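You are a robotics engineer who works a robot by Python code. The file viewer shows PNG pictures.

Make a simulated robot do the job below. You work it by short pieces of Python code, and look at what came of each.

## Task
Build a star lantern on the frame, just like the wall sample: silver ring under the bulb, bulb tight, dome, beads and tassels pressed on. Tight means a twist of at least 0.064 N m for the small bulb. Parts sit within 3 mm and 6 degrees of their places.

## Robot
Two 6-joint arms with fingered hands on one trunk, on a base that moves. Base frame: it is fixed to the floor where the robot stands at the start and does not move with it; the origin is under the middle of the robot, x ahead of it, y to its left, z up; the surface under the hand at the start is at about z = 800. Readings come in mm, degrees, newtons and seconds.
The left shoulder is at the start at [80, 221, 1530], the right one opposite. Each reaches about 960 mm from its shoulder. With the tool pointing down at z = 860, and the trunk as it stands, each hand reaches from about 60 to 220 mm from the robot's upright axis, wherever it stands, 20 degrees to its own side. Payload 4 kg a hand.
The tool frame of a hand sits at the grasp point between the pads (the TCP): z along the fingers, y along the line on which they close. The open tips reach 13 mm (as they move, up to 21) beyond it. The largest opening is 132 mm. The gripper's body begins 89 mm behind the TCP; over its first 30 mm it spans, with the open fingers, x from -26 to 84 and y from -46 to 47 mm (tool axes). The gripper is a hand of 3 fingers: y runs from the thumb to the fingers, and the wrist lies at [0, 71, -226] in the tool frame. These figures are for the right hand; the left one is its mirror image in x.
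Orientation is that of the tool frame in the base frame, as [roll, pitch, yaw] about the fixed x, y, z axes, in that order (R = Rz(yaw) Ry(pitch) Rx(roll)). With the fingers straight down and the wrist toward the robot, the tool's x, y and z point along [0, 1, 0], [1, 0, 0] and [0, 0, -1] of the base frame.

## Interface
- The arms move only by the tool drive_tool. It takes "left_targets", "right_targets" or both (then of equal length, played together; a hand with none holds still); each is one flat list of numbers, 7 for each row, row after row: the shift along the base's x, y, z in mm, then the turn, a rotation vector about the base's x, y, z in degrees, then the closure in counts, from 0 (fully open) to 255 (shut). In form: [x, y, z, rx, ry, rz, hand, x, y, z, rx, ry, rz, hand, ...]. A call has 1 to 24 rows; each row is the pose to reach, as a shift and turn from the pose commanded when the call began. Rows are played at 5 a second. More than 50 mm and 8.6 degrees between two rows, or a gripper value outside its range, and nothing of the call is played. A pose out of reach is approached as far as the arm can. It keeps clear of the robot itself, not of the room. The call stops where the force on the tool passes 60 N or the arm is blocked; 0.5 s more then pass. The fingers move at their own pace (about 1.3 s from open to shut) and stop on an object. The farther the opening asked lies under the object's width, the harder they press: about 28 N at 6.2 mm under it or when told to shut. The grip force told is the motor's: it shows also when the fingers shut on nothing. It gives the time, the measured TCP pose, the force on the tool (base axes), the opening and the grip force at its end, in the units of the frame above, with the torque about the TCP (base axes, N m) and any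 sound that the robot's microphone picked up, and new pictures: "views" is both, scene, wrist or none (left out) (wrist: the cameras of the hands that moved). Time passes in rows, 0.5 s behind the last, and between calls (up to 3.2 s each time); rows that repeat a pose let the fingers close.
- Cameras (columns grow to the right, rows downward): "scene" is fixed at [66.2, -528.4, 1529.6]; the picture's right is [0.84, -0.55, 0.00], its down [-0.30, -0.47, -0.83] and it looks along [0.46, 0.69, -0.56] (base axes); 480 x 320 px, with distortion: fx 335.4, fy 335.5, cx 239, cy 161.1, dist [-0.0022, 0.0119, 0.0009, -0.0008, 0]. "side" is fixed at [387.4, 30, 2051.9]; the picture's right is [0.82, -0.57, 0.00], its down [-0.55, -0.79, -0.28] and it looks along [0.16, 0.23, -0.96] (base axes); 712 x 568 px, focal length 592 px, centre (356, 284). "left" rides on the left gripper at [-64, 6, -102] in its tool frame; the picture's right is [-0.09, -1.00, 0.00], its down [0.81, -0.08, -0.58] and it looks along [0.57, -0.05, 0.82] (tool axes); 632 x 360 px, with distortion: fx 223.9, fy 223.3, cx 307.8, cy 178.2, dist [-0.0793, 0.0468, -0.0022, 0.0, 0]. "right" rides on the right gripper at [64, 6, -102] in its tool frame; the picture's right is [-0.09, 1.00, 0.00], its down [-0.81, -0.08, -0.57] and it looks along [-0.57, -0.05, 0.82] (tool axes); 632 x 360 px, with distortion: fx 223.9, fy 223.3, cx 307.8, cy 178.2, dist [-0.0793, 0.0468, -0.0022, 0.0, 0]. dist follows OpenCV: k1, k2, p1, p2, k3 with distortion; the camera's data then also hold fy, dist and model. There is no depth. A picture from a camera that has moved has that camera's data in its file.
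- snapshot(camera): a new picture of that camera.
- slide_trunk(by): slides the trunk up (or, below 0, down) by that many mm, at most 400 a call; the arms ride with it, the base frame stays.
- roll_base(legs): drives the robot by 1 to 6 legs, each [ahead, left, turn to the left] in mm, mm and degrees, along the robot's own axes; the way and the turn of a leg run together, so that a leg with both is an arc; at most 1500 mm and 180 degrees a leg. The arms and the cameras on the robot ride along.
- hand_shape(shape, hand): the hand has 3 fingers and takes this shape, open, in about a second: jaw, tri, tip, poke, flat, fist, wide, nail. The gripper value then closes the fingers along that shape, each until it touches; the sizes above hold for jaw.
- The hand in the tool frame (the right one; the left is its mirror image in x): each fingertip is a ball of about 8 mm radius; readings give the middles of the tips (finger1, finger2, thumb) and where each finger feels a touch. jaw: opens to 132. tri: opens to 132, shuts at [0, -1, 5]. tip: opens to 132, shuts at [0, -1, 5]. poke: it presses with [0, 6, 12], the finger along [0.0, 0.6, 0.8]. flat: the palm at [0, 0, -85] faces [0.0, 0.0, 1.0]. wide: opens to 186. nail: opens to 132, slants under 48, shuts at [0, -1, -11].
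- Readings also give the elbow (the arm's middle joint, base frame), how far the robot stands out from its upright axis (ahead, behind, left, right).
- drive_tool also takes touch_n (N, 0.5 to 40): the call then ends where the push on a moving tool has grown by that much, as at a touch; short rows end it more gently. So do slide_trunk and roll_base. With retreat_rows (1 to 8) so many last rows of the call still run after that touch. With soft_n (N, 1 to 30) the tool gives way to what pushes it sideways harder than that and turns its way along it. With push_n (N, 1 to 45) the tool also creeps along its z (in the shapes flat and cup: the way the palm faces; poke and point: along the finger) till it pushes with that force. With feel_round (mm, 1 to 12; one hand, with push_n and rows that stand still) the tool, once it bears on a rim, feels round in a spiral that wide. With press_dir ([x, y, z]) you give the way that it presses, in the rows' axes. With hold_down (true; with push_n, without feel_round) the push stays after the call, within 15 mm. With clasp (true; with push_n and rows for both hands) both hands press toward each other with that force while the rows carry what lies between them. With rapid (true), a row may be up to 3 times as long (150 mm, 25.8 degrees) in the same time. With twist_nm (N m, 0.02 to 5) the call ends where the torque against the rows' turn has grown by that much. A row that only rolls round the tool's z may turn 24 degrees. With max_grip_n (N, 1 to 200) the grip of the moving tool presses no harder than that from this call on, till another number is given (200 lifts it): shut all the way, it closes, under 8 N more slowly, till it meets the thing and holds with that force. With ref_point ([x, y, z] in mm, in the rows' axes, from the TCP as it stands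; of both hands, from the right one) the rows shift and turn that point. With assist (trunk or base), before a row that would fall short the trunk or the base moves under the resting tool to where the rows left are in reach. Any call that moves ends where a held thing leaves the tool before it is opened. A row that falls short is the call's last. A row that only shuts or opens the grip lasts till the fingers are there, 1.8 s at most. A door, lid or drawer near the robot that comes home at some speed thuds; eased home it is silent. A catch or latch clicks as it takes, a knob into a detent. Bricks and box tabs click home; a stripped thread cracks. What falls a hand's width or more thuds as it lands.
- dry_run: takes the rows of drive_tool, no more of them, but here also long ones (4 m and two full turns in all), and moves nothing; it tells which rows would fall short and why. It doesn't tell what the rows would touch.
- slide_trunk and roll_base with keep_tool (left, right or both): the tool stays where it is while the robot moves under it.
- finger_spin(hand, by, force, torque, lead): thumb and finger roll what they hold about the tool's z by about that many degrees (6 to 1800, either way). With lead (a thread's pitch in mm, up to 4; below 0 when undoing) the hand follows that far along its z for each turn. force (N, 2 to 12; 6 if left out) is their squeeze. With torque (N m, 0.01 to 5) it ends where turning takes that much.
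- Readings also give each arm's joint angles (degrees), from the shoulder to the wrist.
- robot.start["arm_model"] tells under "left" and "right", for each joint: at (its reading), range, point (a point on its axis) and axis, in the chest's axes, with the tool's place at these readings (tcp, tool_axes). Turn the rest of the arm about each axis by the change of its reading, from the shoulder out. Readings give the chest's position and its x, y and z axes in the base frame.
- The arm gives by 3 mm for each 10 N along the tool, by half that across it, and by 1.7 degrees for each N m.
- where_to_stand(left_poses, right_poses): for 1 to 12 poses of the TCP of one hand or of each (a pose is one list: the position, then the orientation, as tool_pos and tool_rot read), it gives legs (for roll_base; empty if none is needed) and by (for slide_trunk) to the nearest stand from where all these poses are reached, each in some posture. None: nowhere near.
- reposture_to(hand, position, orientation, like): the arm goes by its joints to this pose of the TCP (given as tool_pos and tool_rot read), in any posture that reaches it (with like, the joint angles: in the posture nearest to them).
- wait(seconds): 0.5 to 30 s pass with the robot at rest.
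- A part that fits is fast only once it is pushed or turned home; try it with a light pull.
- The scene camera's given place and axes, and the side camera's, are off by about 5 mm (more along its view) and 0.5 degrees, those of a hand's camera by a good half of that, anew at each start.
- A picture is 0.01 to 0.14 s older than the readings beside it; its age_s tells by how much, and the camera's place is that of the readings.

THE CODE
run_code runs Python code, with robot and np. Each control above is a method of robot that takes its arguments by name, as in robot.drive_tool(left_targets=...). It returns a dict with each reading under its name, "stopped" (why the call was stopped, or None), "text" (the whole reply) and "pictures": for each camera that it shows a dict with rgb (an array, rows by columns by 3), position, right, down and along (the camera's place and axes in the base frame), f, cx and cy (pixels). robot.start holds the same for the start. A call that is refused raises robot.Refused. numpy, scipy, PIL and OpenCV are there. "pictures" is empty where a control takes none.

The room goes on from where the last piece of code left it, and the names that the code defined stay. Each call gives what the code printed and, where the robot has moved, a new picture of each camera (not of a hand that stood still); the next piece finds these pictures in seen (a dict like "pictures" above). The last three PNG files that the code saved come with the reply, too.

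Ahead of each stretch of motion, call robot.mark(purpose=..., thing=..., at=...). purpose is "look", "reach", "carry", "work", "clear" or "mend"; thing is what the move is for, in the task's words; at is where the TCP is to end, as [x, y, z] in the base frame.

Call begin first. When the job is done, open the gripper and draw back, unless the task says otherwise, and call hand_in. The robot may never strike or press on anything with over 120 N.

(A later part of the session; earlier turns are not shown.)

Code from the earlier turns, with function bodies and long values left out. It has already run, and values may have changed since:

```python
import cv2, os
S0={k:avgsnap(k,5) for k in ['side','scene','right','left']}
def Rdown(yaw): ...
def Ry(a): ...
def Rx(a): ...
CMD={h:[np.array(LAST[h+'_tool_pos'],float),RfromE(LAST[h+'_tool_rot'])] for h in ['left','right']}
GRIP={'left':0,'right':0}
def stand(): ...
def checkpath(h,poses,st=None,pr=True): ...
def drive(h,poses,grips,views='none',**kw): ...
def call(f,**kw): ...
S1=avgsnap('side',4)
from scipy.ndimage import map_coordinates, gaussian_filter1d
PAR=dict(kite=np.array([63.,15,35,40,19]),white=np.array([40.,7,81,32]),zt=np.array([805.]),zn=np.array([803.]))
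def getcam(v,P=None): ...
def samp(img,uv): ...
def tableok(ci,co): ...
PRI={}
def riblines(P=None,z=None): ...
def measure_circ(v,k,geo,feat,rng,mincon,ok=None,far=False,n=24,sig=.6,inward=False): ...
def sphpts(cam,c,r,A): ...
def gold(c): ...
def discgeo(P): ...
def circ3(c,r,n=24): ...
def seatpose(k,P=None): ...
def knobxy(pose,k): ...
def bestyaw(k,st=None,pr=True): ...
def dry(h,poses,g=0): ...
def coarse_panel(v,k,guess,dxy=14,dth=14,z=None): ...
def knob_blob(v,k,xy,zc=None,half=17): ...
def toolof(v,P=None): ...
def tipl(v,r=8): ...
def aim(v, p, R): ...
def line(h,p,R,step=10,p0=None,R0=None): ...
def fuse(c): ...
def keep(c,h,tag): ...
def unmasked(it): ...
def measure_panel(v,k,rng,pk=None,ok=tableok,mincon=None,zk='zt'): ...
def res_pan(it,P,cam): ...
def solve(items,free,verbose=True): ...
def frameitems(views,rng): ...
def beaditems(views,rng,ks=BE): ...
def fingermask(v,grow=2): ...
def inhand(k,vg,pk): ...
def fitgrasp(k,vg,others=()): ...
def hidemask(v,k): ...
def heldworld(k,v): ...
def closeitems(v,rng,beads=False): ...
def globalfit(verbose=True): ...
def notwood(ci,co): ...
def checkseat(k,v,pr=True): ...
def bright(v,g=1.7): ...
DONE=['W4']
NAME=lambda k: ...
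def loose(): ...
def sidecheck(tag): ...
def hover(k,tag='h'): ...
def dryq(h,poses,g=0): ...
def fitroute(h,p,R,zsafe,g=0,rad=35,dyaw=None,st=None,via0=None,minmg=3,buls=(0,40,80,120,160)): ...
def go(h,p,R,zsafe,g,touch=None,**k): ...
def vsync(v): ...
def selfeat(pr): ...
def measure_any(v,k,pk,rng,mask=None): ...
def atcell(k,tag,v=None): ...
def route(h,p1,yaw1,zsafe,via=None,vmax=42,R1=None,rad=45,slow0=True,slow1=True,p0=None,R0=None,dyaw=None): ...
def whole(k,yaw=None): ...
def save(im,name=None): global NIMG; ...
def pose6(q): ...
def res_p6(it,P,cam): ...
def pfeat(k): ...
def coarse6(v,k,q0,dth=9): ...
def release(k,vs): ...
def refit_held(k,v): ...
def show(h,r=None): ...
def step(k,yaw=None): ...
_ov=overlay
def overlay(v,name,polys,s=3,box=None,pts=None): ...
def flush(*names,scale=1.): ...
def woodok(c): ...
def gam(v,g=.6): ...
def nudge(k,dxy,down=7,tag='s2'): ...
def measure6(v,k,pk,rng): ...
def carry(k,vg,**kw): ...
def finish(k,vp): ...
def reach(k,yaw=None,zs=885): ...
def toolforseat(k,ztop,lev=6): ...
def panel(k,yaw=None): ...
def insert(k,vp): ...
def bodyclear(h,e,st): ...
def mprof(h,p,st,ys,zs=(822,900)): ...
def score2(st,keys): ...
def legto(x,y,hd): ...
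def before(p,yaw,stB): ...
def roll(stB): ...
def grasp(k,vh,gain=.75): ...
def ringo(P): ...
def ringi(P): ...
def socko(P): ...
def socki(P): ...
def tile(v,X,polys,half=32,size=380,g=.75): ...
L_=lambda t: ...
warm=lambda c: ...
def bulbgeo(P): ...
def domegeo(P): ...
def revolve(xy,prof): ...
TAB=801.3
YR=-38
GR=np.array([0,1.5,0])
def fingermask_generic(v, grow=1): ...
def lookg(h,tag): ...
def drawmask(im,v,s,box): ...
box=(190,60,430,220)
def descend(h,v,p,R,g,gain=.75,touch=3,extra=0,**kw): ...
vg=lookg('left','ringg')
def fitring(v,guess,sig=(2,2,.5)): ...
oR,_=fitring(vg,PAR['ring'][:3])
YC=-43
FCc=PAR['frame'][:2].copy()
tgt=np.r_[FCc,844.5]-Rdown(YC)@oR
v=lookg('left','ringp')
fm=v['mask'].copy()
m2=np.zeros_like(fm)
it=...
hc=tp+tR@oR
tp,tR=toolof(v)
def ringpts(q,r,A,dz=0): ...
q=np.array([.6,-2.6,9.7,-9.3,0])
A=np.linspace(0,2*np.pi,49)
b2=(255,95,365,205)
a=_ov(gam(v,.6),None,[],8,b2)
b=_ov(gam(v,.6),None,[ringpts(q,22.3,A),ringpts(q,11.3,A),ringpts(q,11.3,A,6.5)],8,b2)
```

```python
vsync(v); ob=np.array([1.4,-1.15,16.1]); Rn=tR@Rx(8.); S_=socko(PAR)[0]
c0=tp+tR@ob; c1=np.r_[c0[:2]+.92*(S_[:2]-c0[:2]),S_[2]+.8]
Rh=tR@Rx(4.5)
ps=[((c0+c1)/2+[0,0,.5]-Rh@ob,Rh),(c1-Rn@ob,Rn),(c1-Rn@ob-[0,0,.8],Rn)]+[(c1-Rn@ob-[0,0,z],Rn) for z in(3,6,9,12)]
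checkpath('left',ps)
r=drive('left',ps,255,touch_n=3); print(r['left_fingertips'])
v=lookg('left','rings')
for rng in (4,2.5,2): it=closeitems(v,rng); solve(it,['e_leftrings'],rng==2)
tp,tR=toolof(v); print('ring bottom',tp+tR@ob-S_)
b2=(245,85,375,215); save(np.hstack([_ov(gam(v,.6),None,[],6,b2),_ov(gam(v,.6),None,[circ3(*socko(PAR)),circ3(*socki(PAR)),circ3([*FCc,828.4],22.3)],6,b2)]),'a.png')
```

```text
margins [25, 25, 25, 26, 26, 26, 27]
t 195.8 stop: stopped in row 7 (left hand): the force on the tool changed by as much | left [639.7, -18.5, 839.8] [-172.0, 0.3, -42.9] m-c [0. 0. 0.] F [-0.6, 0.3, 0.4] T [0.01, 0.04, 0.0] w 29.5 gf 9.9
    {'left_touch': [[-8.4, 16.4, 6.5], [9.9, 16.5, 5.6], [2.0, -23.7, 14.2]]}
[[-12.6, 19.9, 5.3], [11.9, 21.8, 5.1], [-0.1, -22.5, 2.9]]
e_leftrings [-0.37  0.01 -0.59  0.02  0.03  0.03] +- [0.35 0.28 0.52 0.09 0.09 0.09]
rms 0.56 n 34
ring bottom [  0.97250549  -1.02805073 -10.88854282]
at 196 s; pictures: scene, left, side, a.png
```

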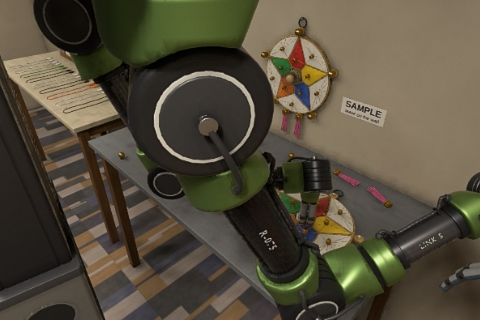

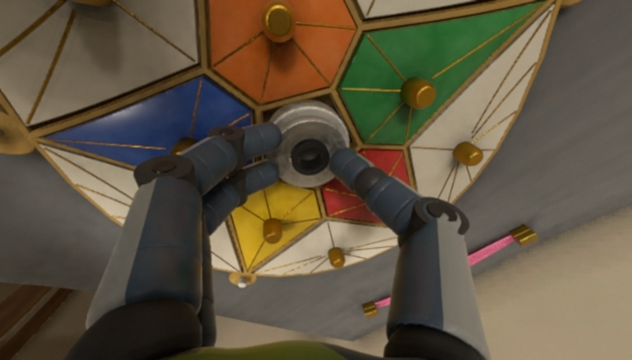

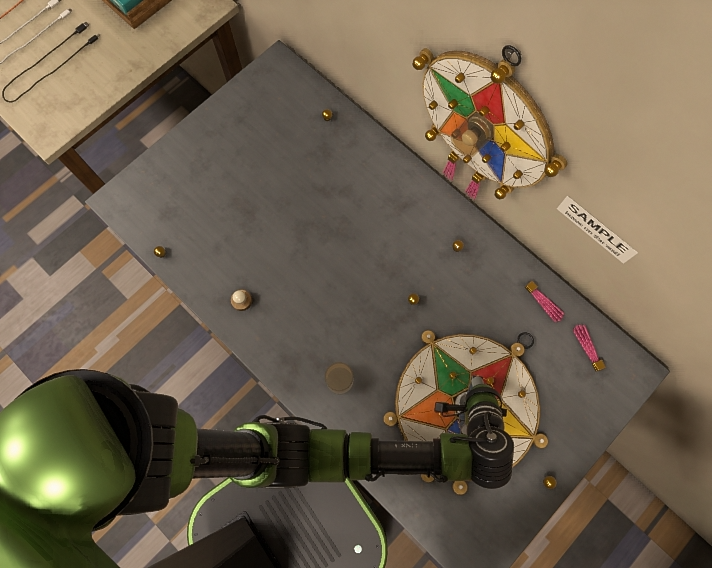

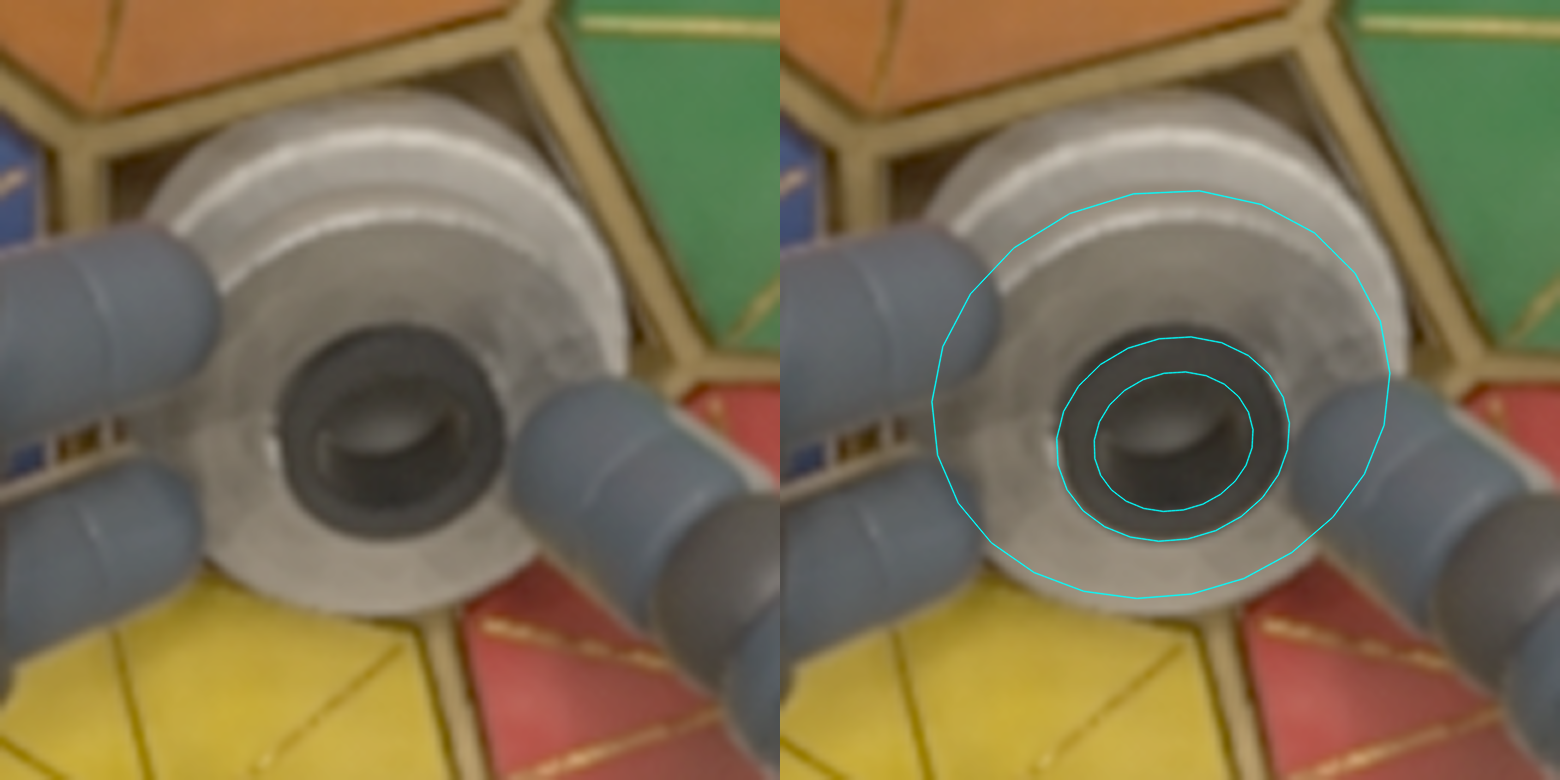

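```python
vsync(v); p0,R0=CMD['left']
robot.mark(purpose='clear',thing='silver ring',at=[float(x) for x in p0+[0,0,2]])
r=drive('left',[(p0+[0,0,1.],R0)],160)
v=lookg('left','ringr')
for rng in (4,2.5,2): it=closeitems(v,rng); solve(it,['e_leftringr'],False)
vsync(v); DONE.append('ring')
a=_ov(gam(v,.6),None,[circ3(*socko(PAR)),circ3([*FCc,828.4],22.3)],5,(245,85,375,215))
ts_=[tile(x,[376.6,444.3,832],revolve(PAR['bulb'],[(816,22),(801.3,22)])+[sphpts(getcam(x),np.array([376.6,444.3,836]),14,A)[0]],hh,650) for x,hh in((L_('W5h'),75),(S0['scene'],45))]
save(np.hstack([a]+ts_),'a.png')
```

```text
t 196.5 stop: - | left [639.8, -19.0, 840.2] [-172.0, 0.3, -42.9] m-c [ 0.6 -0.8  0. ] F [-1.1, 0.5, -0.4] T [0.01, 0.02, 0.01] w 34.0 gf 0.1
at 197 s; pictures: scene, left, side, a.png
```

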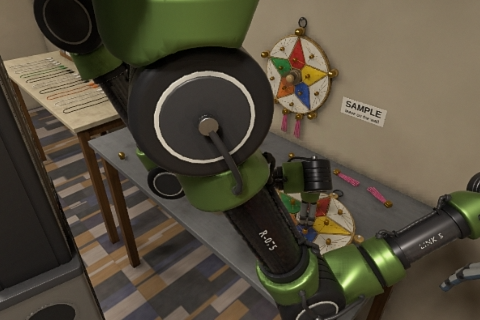

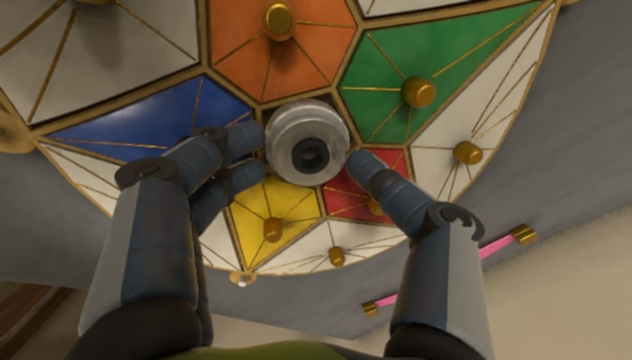

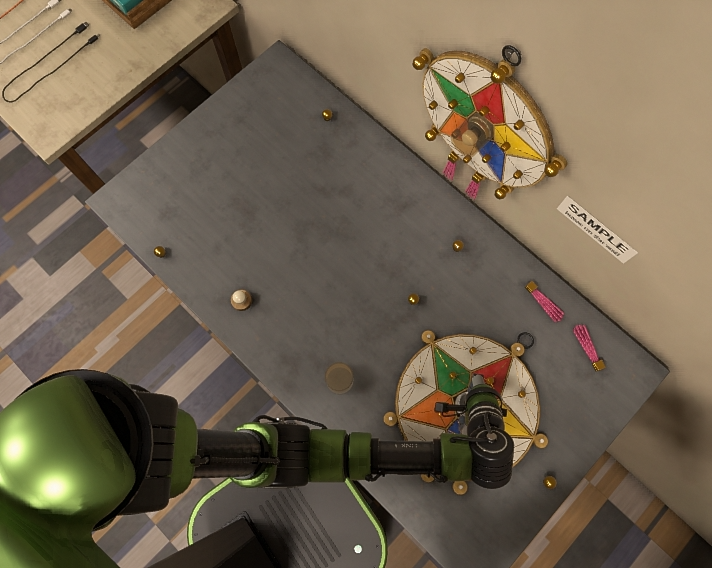

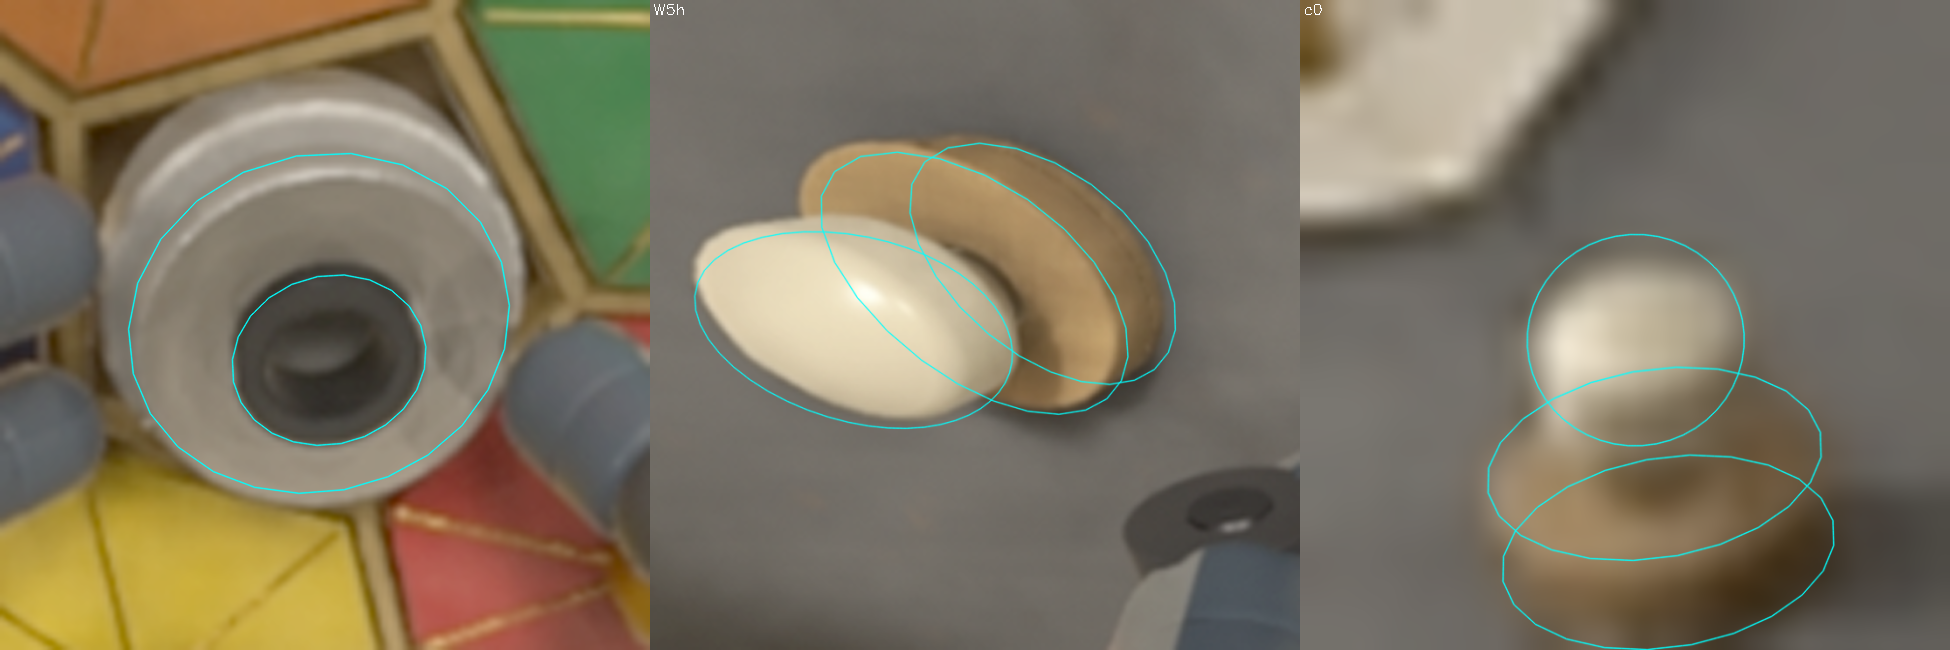

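```python
rx=PAR['ring']
t1_=[tile(L_(t),rx[:3]-[0,0,3],revolve(rx,[(807.8,22.3),(801.3,22.6),(799.3,22.6)]) if i else [],40,480,.6) for t,i in(('W4g2',0),('W4g2',1))]
t1_+=[tile(L_(t),[*FCc,826],revolve(FCc,[(822,11),(834.3,11)]),22,480,.5) for t in('W3p','W5r')]
t2_=[tile(L_(t),[*FCc,828],revolve(FCc,p_),36,480,.6) for t,p_ in(('ringr',[]),('ringr',[(830.8,22.3),(822,25.8)]),('ringp',[(822,25.8)]))]+[tile(L_('ringg'),rx[:3],[],36,480,.6)]
save(np.vstack([np.hstack(t1_),np.hstack(t2_)]),'a.png'); print(PAR['e_leftringr'],toolof(L_('ringr'))[0],toolof(L_('rings'))[0])
```

```text
[-0.32798905  0.03627533 -0.48108381  0.0100258   0.01857202  0.03244541] [639.38153327 -18.61780821 839.72440871] [639.22987343 -18.17431355 839.1609985 ]
at 197 s; pictures: a.png
```

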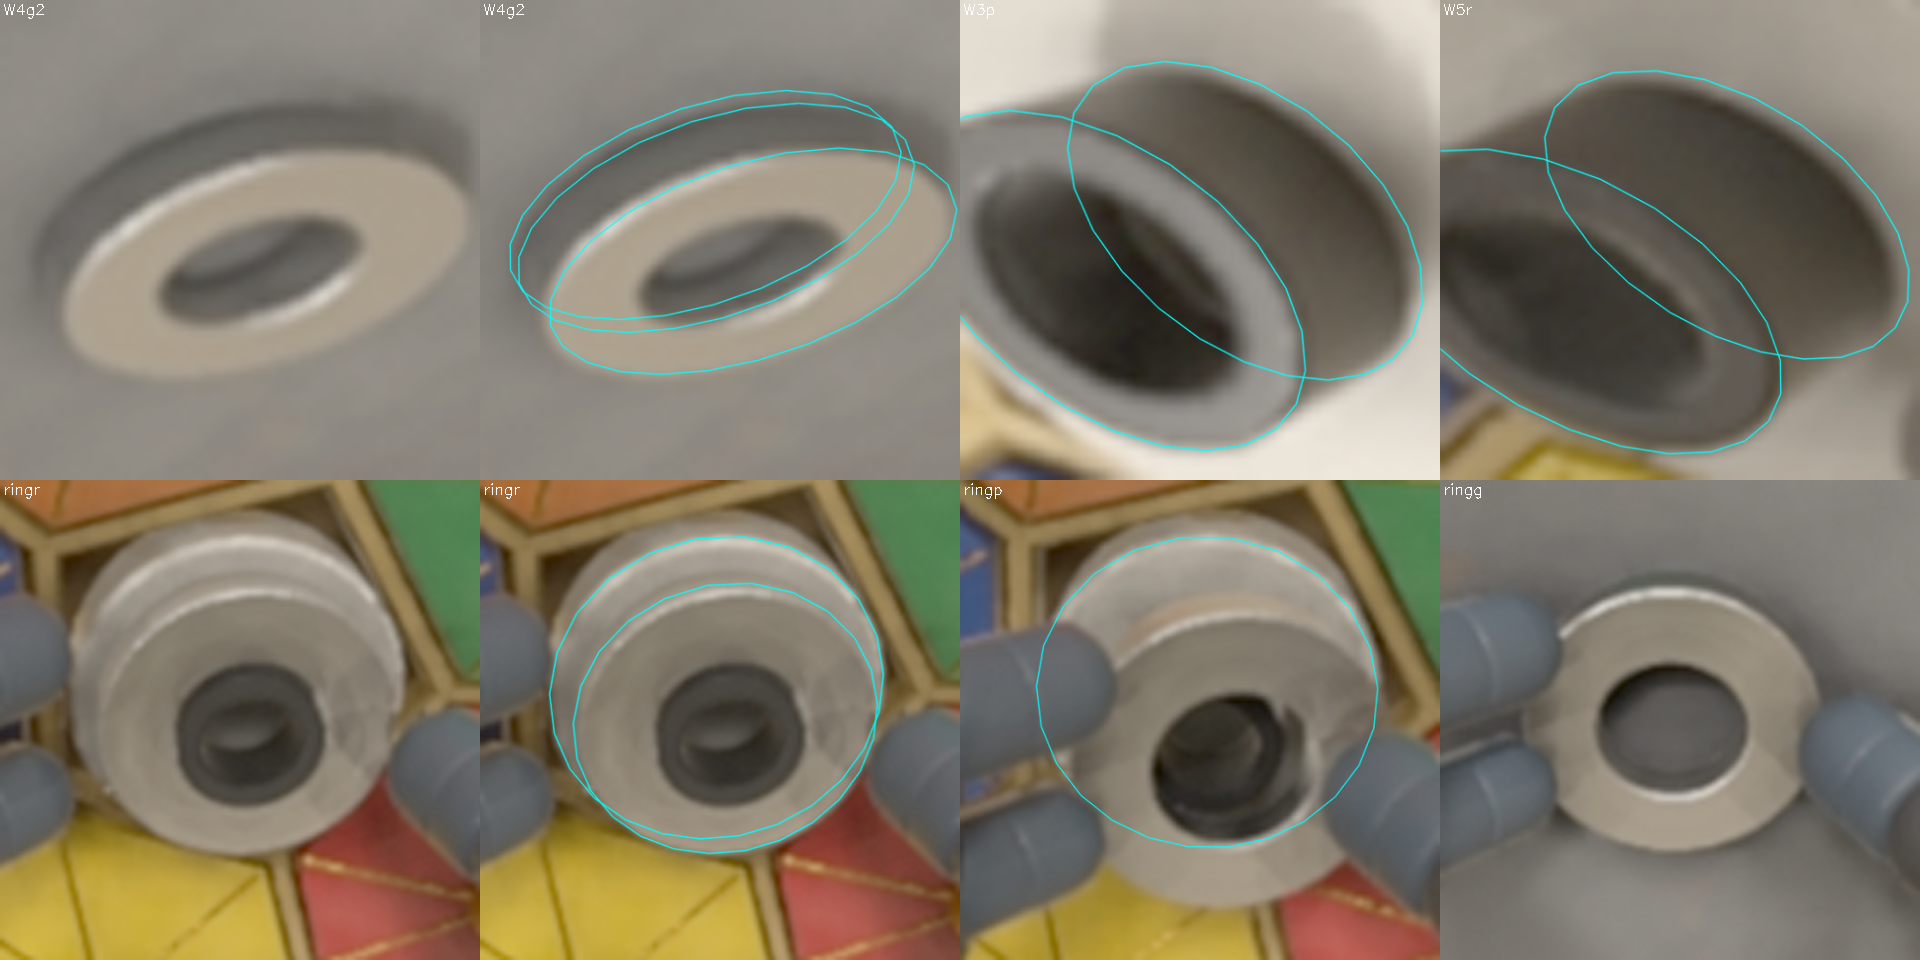

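```python
ys=np.arange(-60,70,4); m=mprof('left',PAR['bulb'][:2],stand(),ys,(838,885)); print(dict(zip(ys.tolist(),np.round(m).tolist())))
YB=float(ys[m.argmax()])
robot.mark(purpose='reach',thing='bulb',at=[376.6,444.3,839.])
r=go('left',[376.6,444.3,876],Rdown(YB),888,160,rad=25)
r=call('hand_shape',shape='tip',hand='left'); show('left',r); print(r['left_fingertips']); GRIP['left']=0
v=lookg('left','bulbh')
save(tile(v,[376.6,444.3,830],revolve(PAR['bulb'],[(817,22),(825,13),(842,13)]),50,800),'a.png')
```

```text
{-60: -50.0, -56: -50.0, -52: -50.0, -48: -50.0, -44: -50.0, -40: -50.0, -36: -50.0, -32: -8.0, -28: -7.0, -24: -7.0, -20: -6.0, -16: -5.0, -12: -4.0, -8: -3.0, -4: -1.0, 0: 0.0, 4: 2.0, 8: 4.0, 12: 6.0, 16: 8.0, 20: 11.0, 24: 13.0, 28: 15.0, 32: 17.0, 36: 15.0, 40: 12.0, 44: 10.0, 48: 7.0, 52: 5.0, 56: 2.0, 60: -0.0, 64: -3.0, 68: -5.0}
route rows 16 margin 9.2 rapid False bulge 0
t 200.5 stop: - | left [375.4, 444.3, 879.0] [179.9, -0.1, 32.2] m-c [-1.2  0.   3. ] F [0.1, 0.2, -0.4] T [0.04, -0.01, -0.02] w 49.0 gf 0.0
t 201.4 stop: - | left [375.6, 444.2, 879.0] [-180.0, -0.1, 32.2] m-c [-1.  -0.1  3. ] F [0.5, 0.7, 1.1] T [-0.01, 0.03, 0.0] w 130.4 gf 0.1
[[-11.9, 70.8, 5.5], [11.5, 73.2, 6.2], [-0.3, -73.1, 5.4]]
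at 201 s; pictures: scene, left, side, a.png
```

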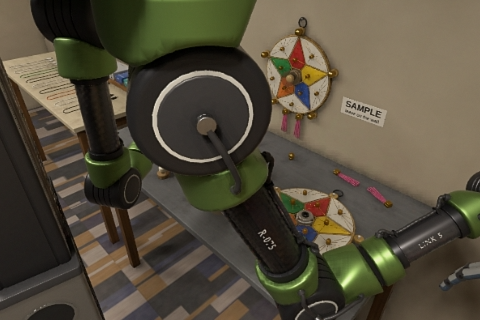

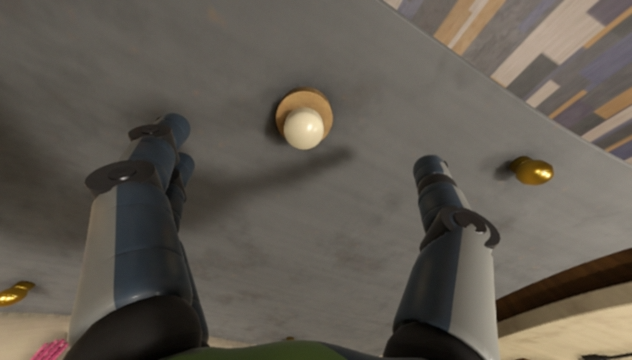

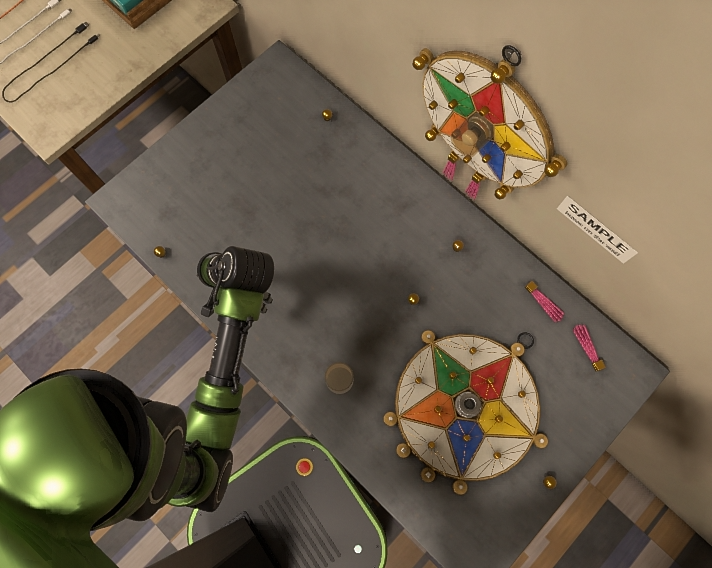

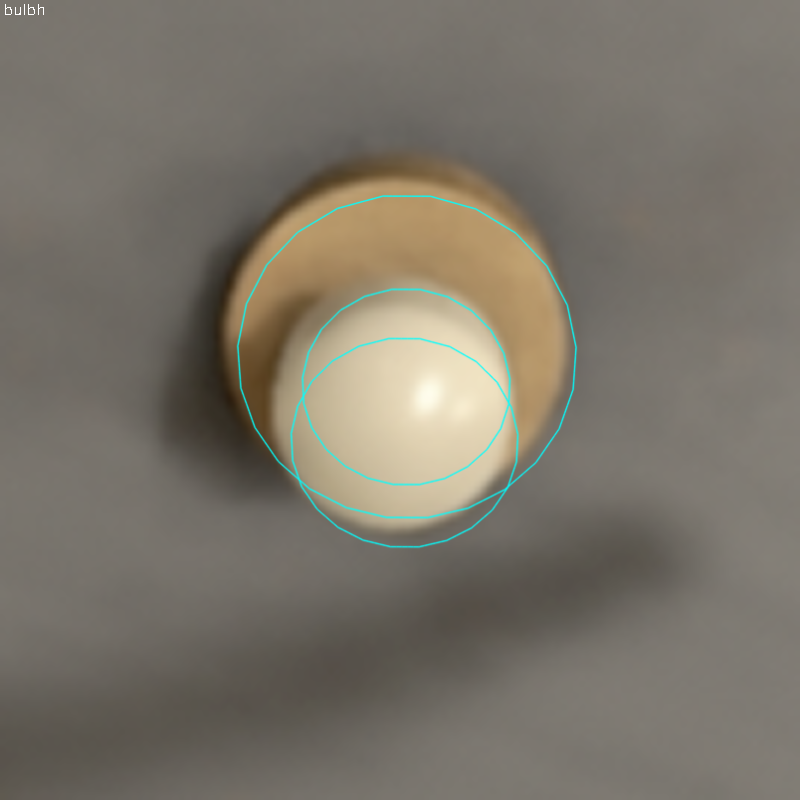

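```python
def hull_of(cam,xy,prof,axisR=None,origin=None,n=28):
    a=np.linspace(0,2*np.pi,n,endpoint=False); pts=np.concatenate([np.c_[r*np.cos(a),r*np.sin(a),np.full(n,z)] for z,r in prof])
    if axisR is not None: pts=pts@axisR.T+origin
    else: pts[:,:2]+=xy[:2]
    u=cam.proj(pts); i=cv2.convexHull(u.astype(np.float32),returnPoints=False)[:,0]; return u[i],pts[i]
def support(u,n): return (n@u.T).max(1)
def measure_hull(v,k,geo,feat,rng,mincon,n=60,sig=.6,sel=None):
    cam=getcam(v); u,X=hull_of(cam,*geo(PAR)); img=v['rgb'].astype(float); H,W=img.shape[:2]; uu=np.r_[u,u[:1]]; XX=np.r_[X,X[:1]]; s=np.r_[0,np.cumsum(np.linalg.norm(np.diff(uu,axis=0),axis=1))]; c=u.mean(0); out=[]; ts=np.arange(-rng-3,rng+3.01,.25)
    for t in np.linspace(0,s[-1],int(min(n,s[-1]/2)),endpoint=False):
        f_=lambda t:np.array([np.interp(t%s[-1],s,uu[:,j]) for j in(0,1)]); p=f_(t); d=f_(t+1.2)-f_(t-1.2); d/=np.linalg.norm(d); nn=np.array([d[1],-d[0]]); nn*=np.sign(nn@(p-c))
        if not(4<p[0]<W-5 and 4<p[1]<H-5): continue
        if sel and not sel(np.array([np.interp(t,s,XX[:,j]) for j in range(3)])): continue
        f=feat(np.mean([samp(img,p+ts[:,None]*nn+o*d) for o in(-.7,0,.7)],0)); g=-gaussian_filter1d(f,2.5,order=1); g[:12]=0;g[-12:]=0; j=int(g.argmax())
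        if j<=12 or j>=len(ts)-13 or f[j-10]-f[j+10]<mincon: continue
        dj=.5*(g[j-1]-g[j+1])/(g[j-1]-2*g[j]+g[j+1]-1e-12); out.append((*(p+(ts[j]+dj*.25)*nn),*nn))
    if len(out)<6: return None
    o=np.array(out); return unmasked(dict(v=v,type='hull',k=k,geo=geo,uv=o[:,:2],n=o[:,2:],sig=sig,fn=res_hull))
def res_hull(it,P,cam): return (support(hull_of(cam,*it['geo'](P),n=48)[0],it['n'])-(it['uv']*it['n']).sum(1))/it['sig']
def bulbprof(b):
    R,zc,ht,hb,e=b; t=np.linspace(0,np.pi/2,9); return [(zc+ht*np.sin(x)**e,R*abs(np.cos(x))**e+.01) for x in t]+[(zc-hb*np.sin(x)**e,R*abs(np.cos(x))**e+.01) for x in t[1:]]
PAR['bxy']=np.array([376.,442.3]);PAR['bsh']=np.array([14.5,832.,14,11,.9]);PRI['bsh']=(PAR['bsh'].copy(),np.array([3,5,5,5,.3]))
bgeo=lambda P:(P['bxy'],bulbprof(P['bsh']))
PAR['hold']=np.array([376.,442.3,816.,22]); hgeo=lambda P:(P['hold'][:3],P['hold'][3])
bv=[v,L_('W5h'),L_('W5g'),L_('ready'),S1]
for rng in (5,3,2):
    it=[measure_hull(x,'bulb',bgeo,lambda c:c[...,2],rng,18) for x in bv]+[unmasked(measure_circ(x,'hold',hgeo,gold,rng,25,tableok,far=0)) for x in bv]+beaditems([v],3,['b1','b3','b4'])
    solve(it,['bxy','bsh','hold','e_leftbulbh'],rng==2)
def hull3(x,geo): X=hull_of(getcam(x),*geo(PAR))[1]; return np.r_[X,X[:1]]
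save(np.hstack([tile(x,[376,443,830],[hull3(x,bgeo),circ3(*hgeo(PAR))],hh,480) for x,hh in zip(bv[:4],(35,75,90,45))]),'a.png')
```

```text
bxy [376.05 442.17] +- [0.08 0.12]
bsh [1.4130e+01 8.3286e+02 1.0140e+01 1.1280e+01 6.1000e-01] +- [0.06 0.44 0.63 0.78 0.05]
hold [376.12 442.17 815.35  22.27] +- [0.11 0.14 0.24 0.08]
e_leftbulbh [-0.02  0.03 -0.78  0.01  0.   -0.01] +- [0.21 0.26 0.29 0.07 0.06 0.04]
rms 0.70 n 269
at 201 s; pictures: a.png
```

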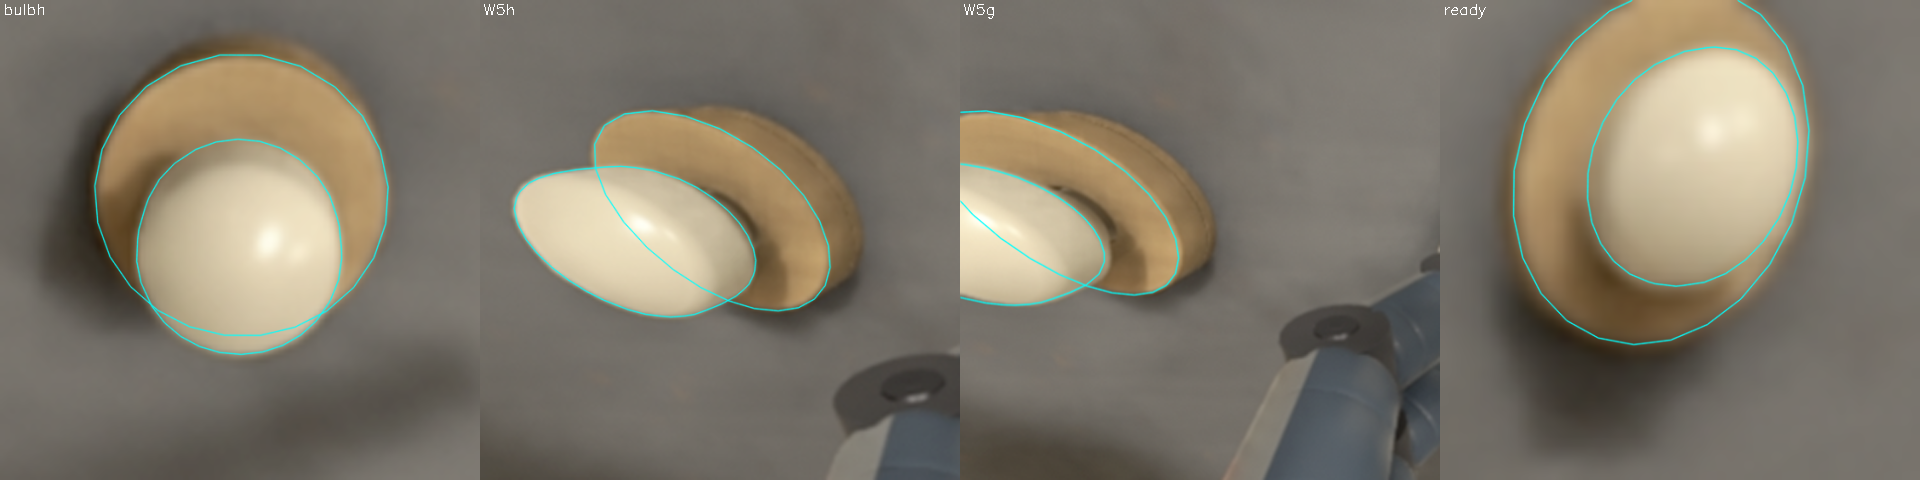

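```python
r=descend('left',v,[*PAR['bxy'],837.]-Rdown(YB)@np.array([0,-.5,0]),Rdown(YB),170,touch=2.5); print(r['left_fingertips'])
v=lookg('left','bulbd')
for rng in (4,2):
    it=[measure_hull(v,'bulb',bgeo,lambda c:c[...,2],rng,18),unmasked(measure_circ(v,'hold',hgeo,gold,rng,25,tableok,far=0))]+beaditems([v],3,['b1','b3','b4']); solve(it,['e_leftbulbd'],rng==2)
tp,tR=toolof(v); print('bulb in tool',tR.T@(np.r_[PAR['bxy'],PAR['bsh'][1]]-tp))
save(_ov(v,None,[hull3(v,bgeo)]+tipl(v),3,(160,50,470,260)),'a.png')
```

```text
t 203.6 stop: - | left [377.0, 443.3, 835.4] [180.0, 0.0, 31.7] m-c [ 0.9  1.  -1.6] F [0.6, 0.5, -0.5] T [0.05, 0.01, 0.01] w 44.4 gf 0.1
[[-11.5, 29.9, 5.1], [11.9, 30.2, 5.5], [0.2, -31.5, 3.6]]
e_leftbulbd [-0.51  0.06  0.69 -0.04 -0.02 -0.13] +- [0.23 0.13 0.24 0.07 0.09 0.05]
rms 0.56 n 92
bulb in tool [-0.19730178  1.29949478  3.28013249]
at 204 s; pictures: scene, left, side, a.png
```

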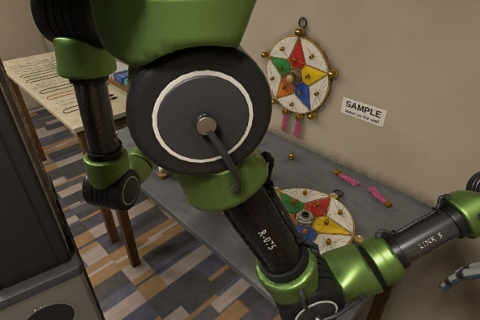

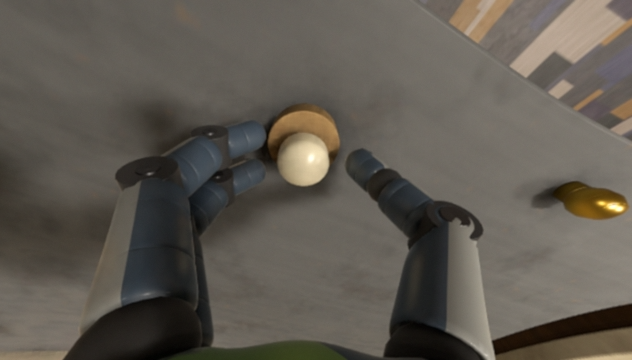

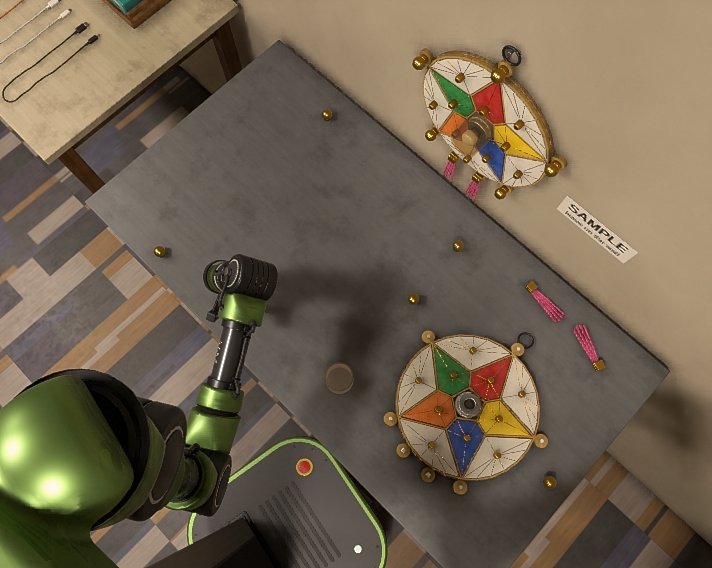

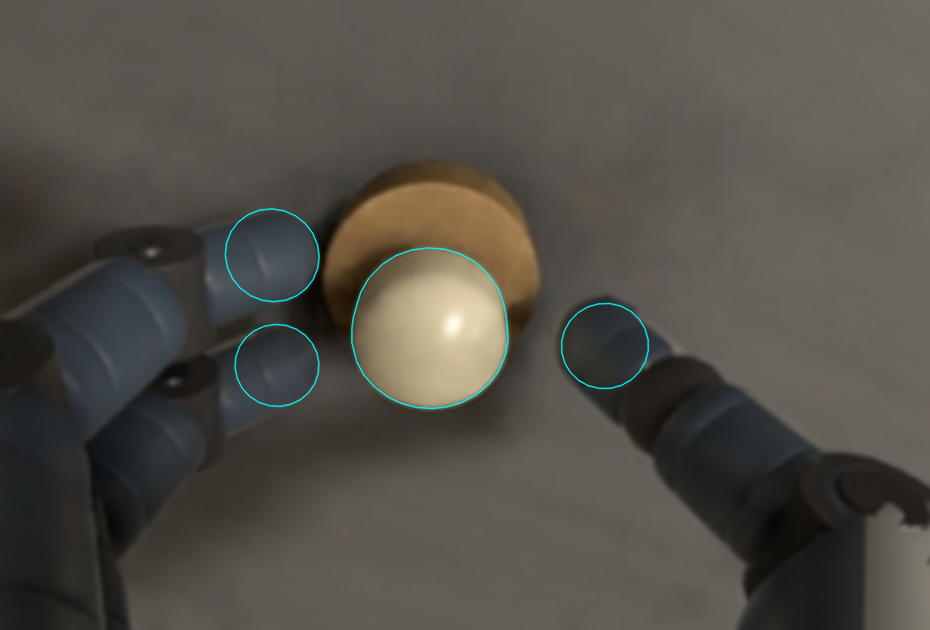

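```python
vsync(v); r=drive('left',[tuple(CMD['left'])]*2,255,max_grip_n=9); print(r['left_fingertips'])
def fitheld_rev(v,geo_prof,guess,feat,mincon=18,sig=(2,2,1.),key='hrev',sel=None):
    # solid of revolution, upright, with free x, y and height shift
    PAR[key]=np.array(guess,float); PRI[key]=(PAR[key].copy(),np.array(sig)); g=lambda P:(P[key],[(z+P[key][2],r) for z,r in geo_prof])
    for rng in (4,2.5,1.5): m=measure_hull(v,key,g,feat,rng,mincon,sel=sel); solve([m],[key],False)
    tp,tR=toolof(v); o=tR.T@(PAR[key]-tp); print('in tool',np.round(o,2),len(m['uv']),'res',np.round(np.std(res_hull(m,PAR,getcam(v))),2)); return o,g
BP=[(z-PAR['bsh'][1],r_) for z,r_ in bulbprof(PAR['bsh'])]
if sum(t is not None for t in (r.get('left_touch') or []))==3:
    vg=lookg('left','bulbg'); solve([unmasked(measure_circ(vg,'hold',hgeo,gold,3,25,tableok,far=0))]+beaditems([vg],3,['b1','b3','b4']),['e_leftbulbg'],False)
    oB,g_=fitheld_rev(vg,BP,[*PAR['bxy'],PAR['bsh'][1]],lambda c:c[...,2]); vsync(vg)
    tgt=np.r_[FCc,871.]-Rdown(YC)@oB
    robot.mark(purpose='carry',thing='bulb',at=[float(tgt[0]),float(tgt[1]),860.])
    r=go('left',tgt,Rdown(YC),903,255,rad=25)
    v=lookg('left','bulbp'); fm=v['mask'].copy()
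    for rng in (4,2.5,2): it=closeitems(v,rng); solve(it,['e_leftbulbp'],rng==2)
    tp,tR=toolof(v); oB,g_=fitheld_rev(v,BP,tp+tR@oB,lambda c:c[...,2]); print('bulb - socket',PAR['hrev']-socko(PAR)[0])
    b2=(245,75,375,205); save(np.hstack([_ov(gam(v,.7),None,[],6,b2),_ov(gam(v,.7),None,[hull3(v,g_),circ3(*socko(PAR)),circ3(*socki(PAR)),circ3([*FCc,829],22.3),circ3(*discgeo(PAR))],6,b2)]),'a.png')
```

```text
t 205.2 stop: - | left [377.1, 443.4, 835.4] [180.0, 0.0, 31.7] m-c [ 1.6  0.  -0.7] F [0.08, -0.04, 0.32] T [-0.01, 0.01, -0.01] w 21.5 gf 9.0
    {'left_touch': [[-7.6, 12.9, 4.8], [7.6, 13.3, 5.2], [0.1, -11.6, 4.0]]}
[[-12.4, 17.9, 5.9], [11.8, 18.2, 4.8], [0.4, -17.7, 3.2]]
in tool [-0.08  1.76  2.94] 32 res 0.18
route rows 17 margin 8.3 rapid False bulge 0
t 209.2 stop: - | left [641.9, -16.1, 873.8] [-179.9, 0.0, -42.8] m-c [-0.9 -1.8 -0.1] F [0.8, -0.9, -0.3] T [0.0, 0.01, 0.01] w 20.1 gf 9.3
    {'left_touch': [[-8.3, 11.7, 6.0], [8.2, 13.7, 6.5], [0.1, -11.3, 4.1]]}
e_leftbulbp [-0.43 -0.17 -0.06  0.01  0.02 -0.02] +- [0.32 0.31 0.33 0.08 0.08 0.07]
rms 0.31 n 61
in tool [-0.37  1.46  2.56] 28 res 0.23
bulb - socket [-1.31545453 -1.48529159 36.97005385]
at 209 s; pictures: scene, left, side, a.png
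```

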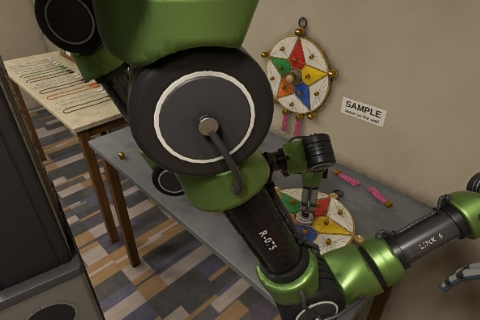

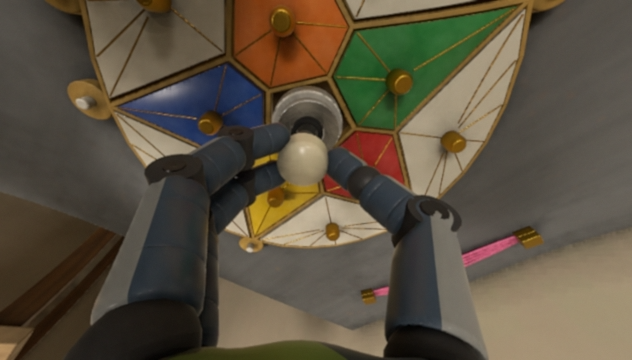

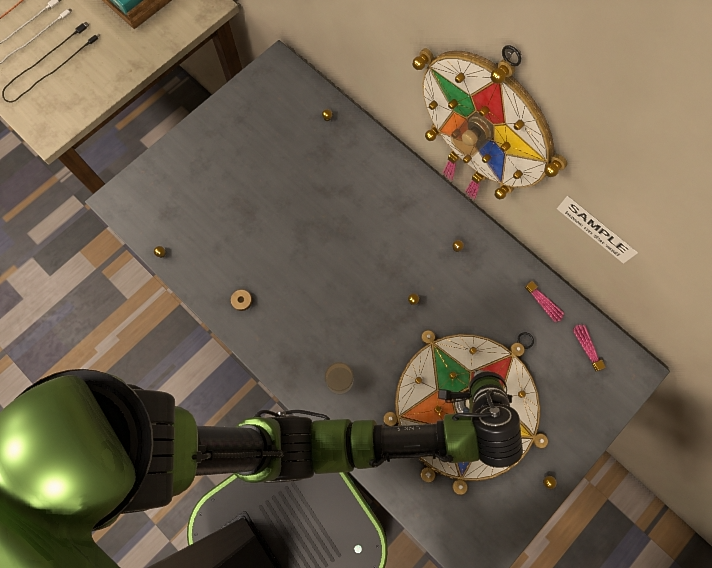

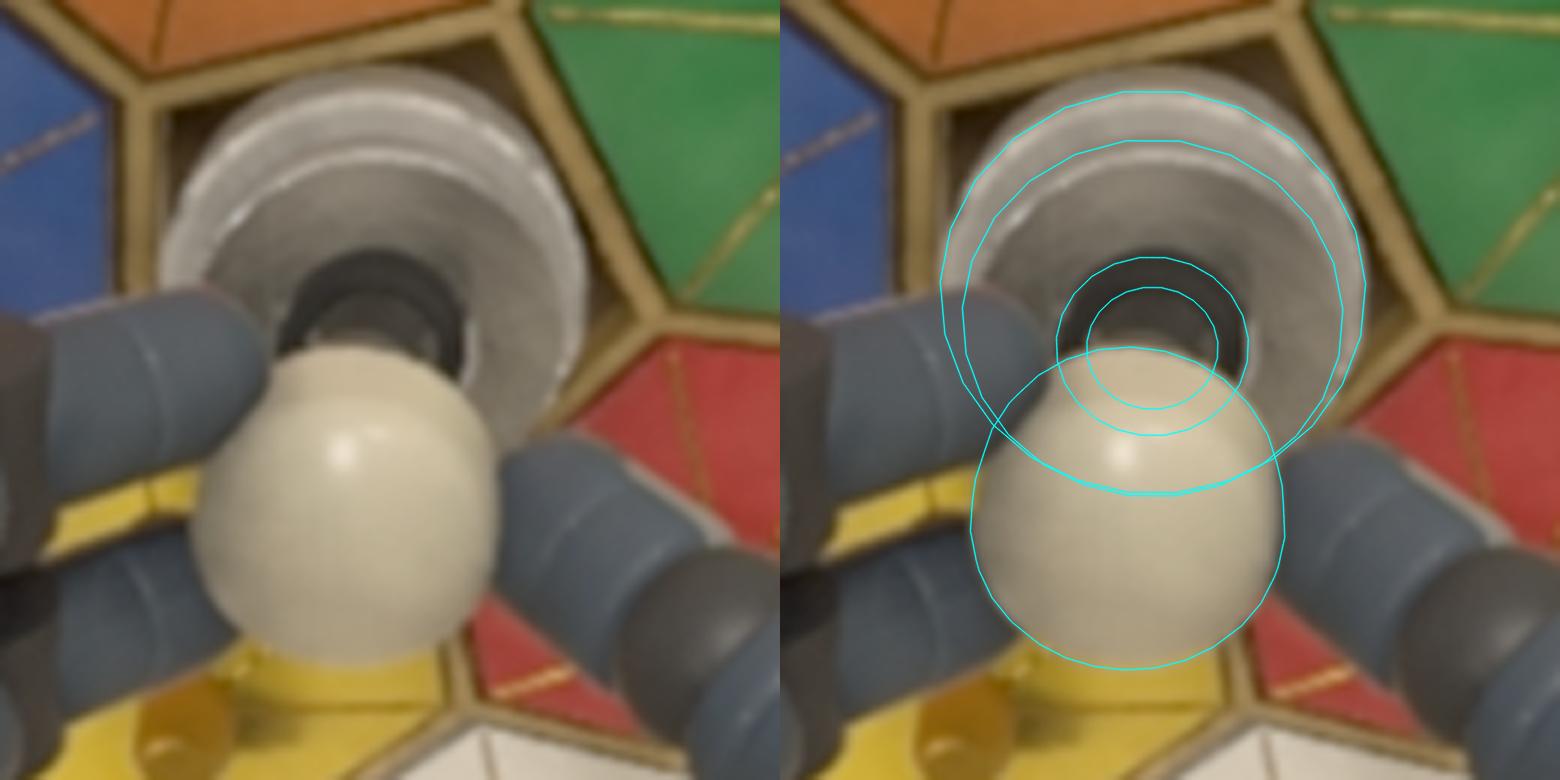

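```python
def atsocket(tag):
    global oB,g_
    v=lookg('left',tag)
    for rng in (4,2.5,2): it=closeitems(v,rng); solve(it,['e_left'+tag],False)
    tp,tR=toolof(v); oB,g_=fitheld_rev(v,BP,tp+tR@oB,lambda c:c[...,2]); v['err']=PAR['hrev']-socko(PAR)[0]; print('bulb - socket',np.round(v['err'],2),'tool-cmd',np.round(tp-CMD['left'][0],1)); return v
vsync(v); e=PAR['hrev']-socko(PAR)[0]; p=CMD['left'][0]+[-.75*e[0],-.75*e[1],-4]; R=Rdown(YC)
r=drive('left',[(p,R)]+line('left',p-[0,0,17],R,2.5,p,R),255,touch_n=2.5)
v=atsocket('bulbs')
save(np.hstack([_ov(gam(v,.7),None,[],5,b2),_ov(gam(v,.7),None,[hull3(v,g_),circ3(*socko(PAR)),circ3(*socki(PAR))],5,b2)]),'a.png')
```

```text
t 210.8 stop: stopped in row 6 (left hand): the force on the tool changed by as much | left [642.0, -14.9, 861.1] [-180.0, 0.1, -43.3] m-c [0. 0. 0.] F [-1.1, 1.1, 0.0] T [-0.01, 0.05, -0.01] w 19.5 gf 9.5
    {'left_touch': [[-8.4, 12.1, 6.2], [7.9, 12.3, 6.3], [-0.3, -11.5, 3.2]]}
in tool [-0.65  1.47  2.5 ] 29 res 0.26
bulb - socket [-0.22  0.18 25.71] tool-cmd [0.8 0.2 1.4]
at 211 s; pictures: scene, left, side, a.png
```

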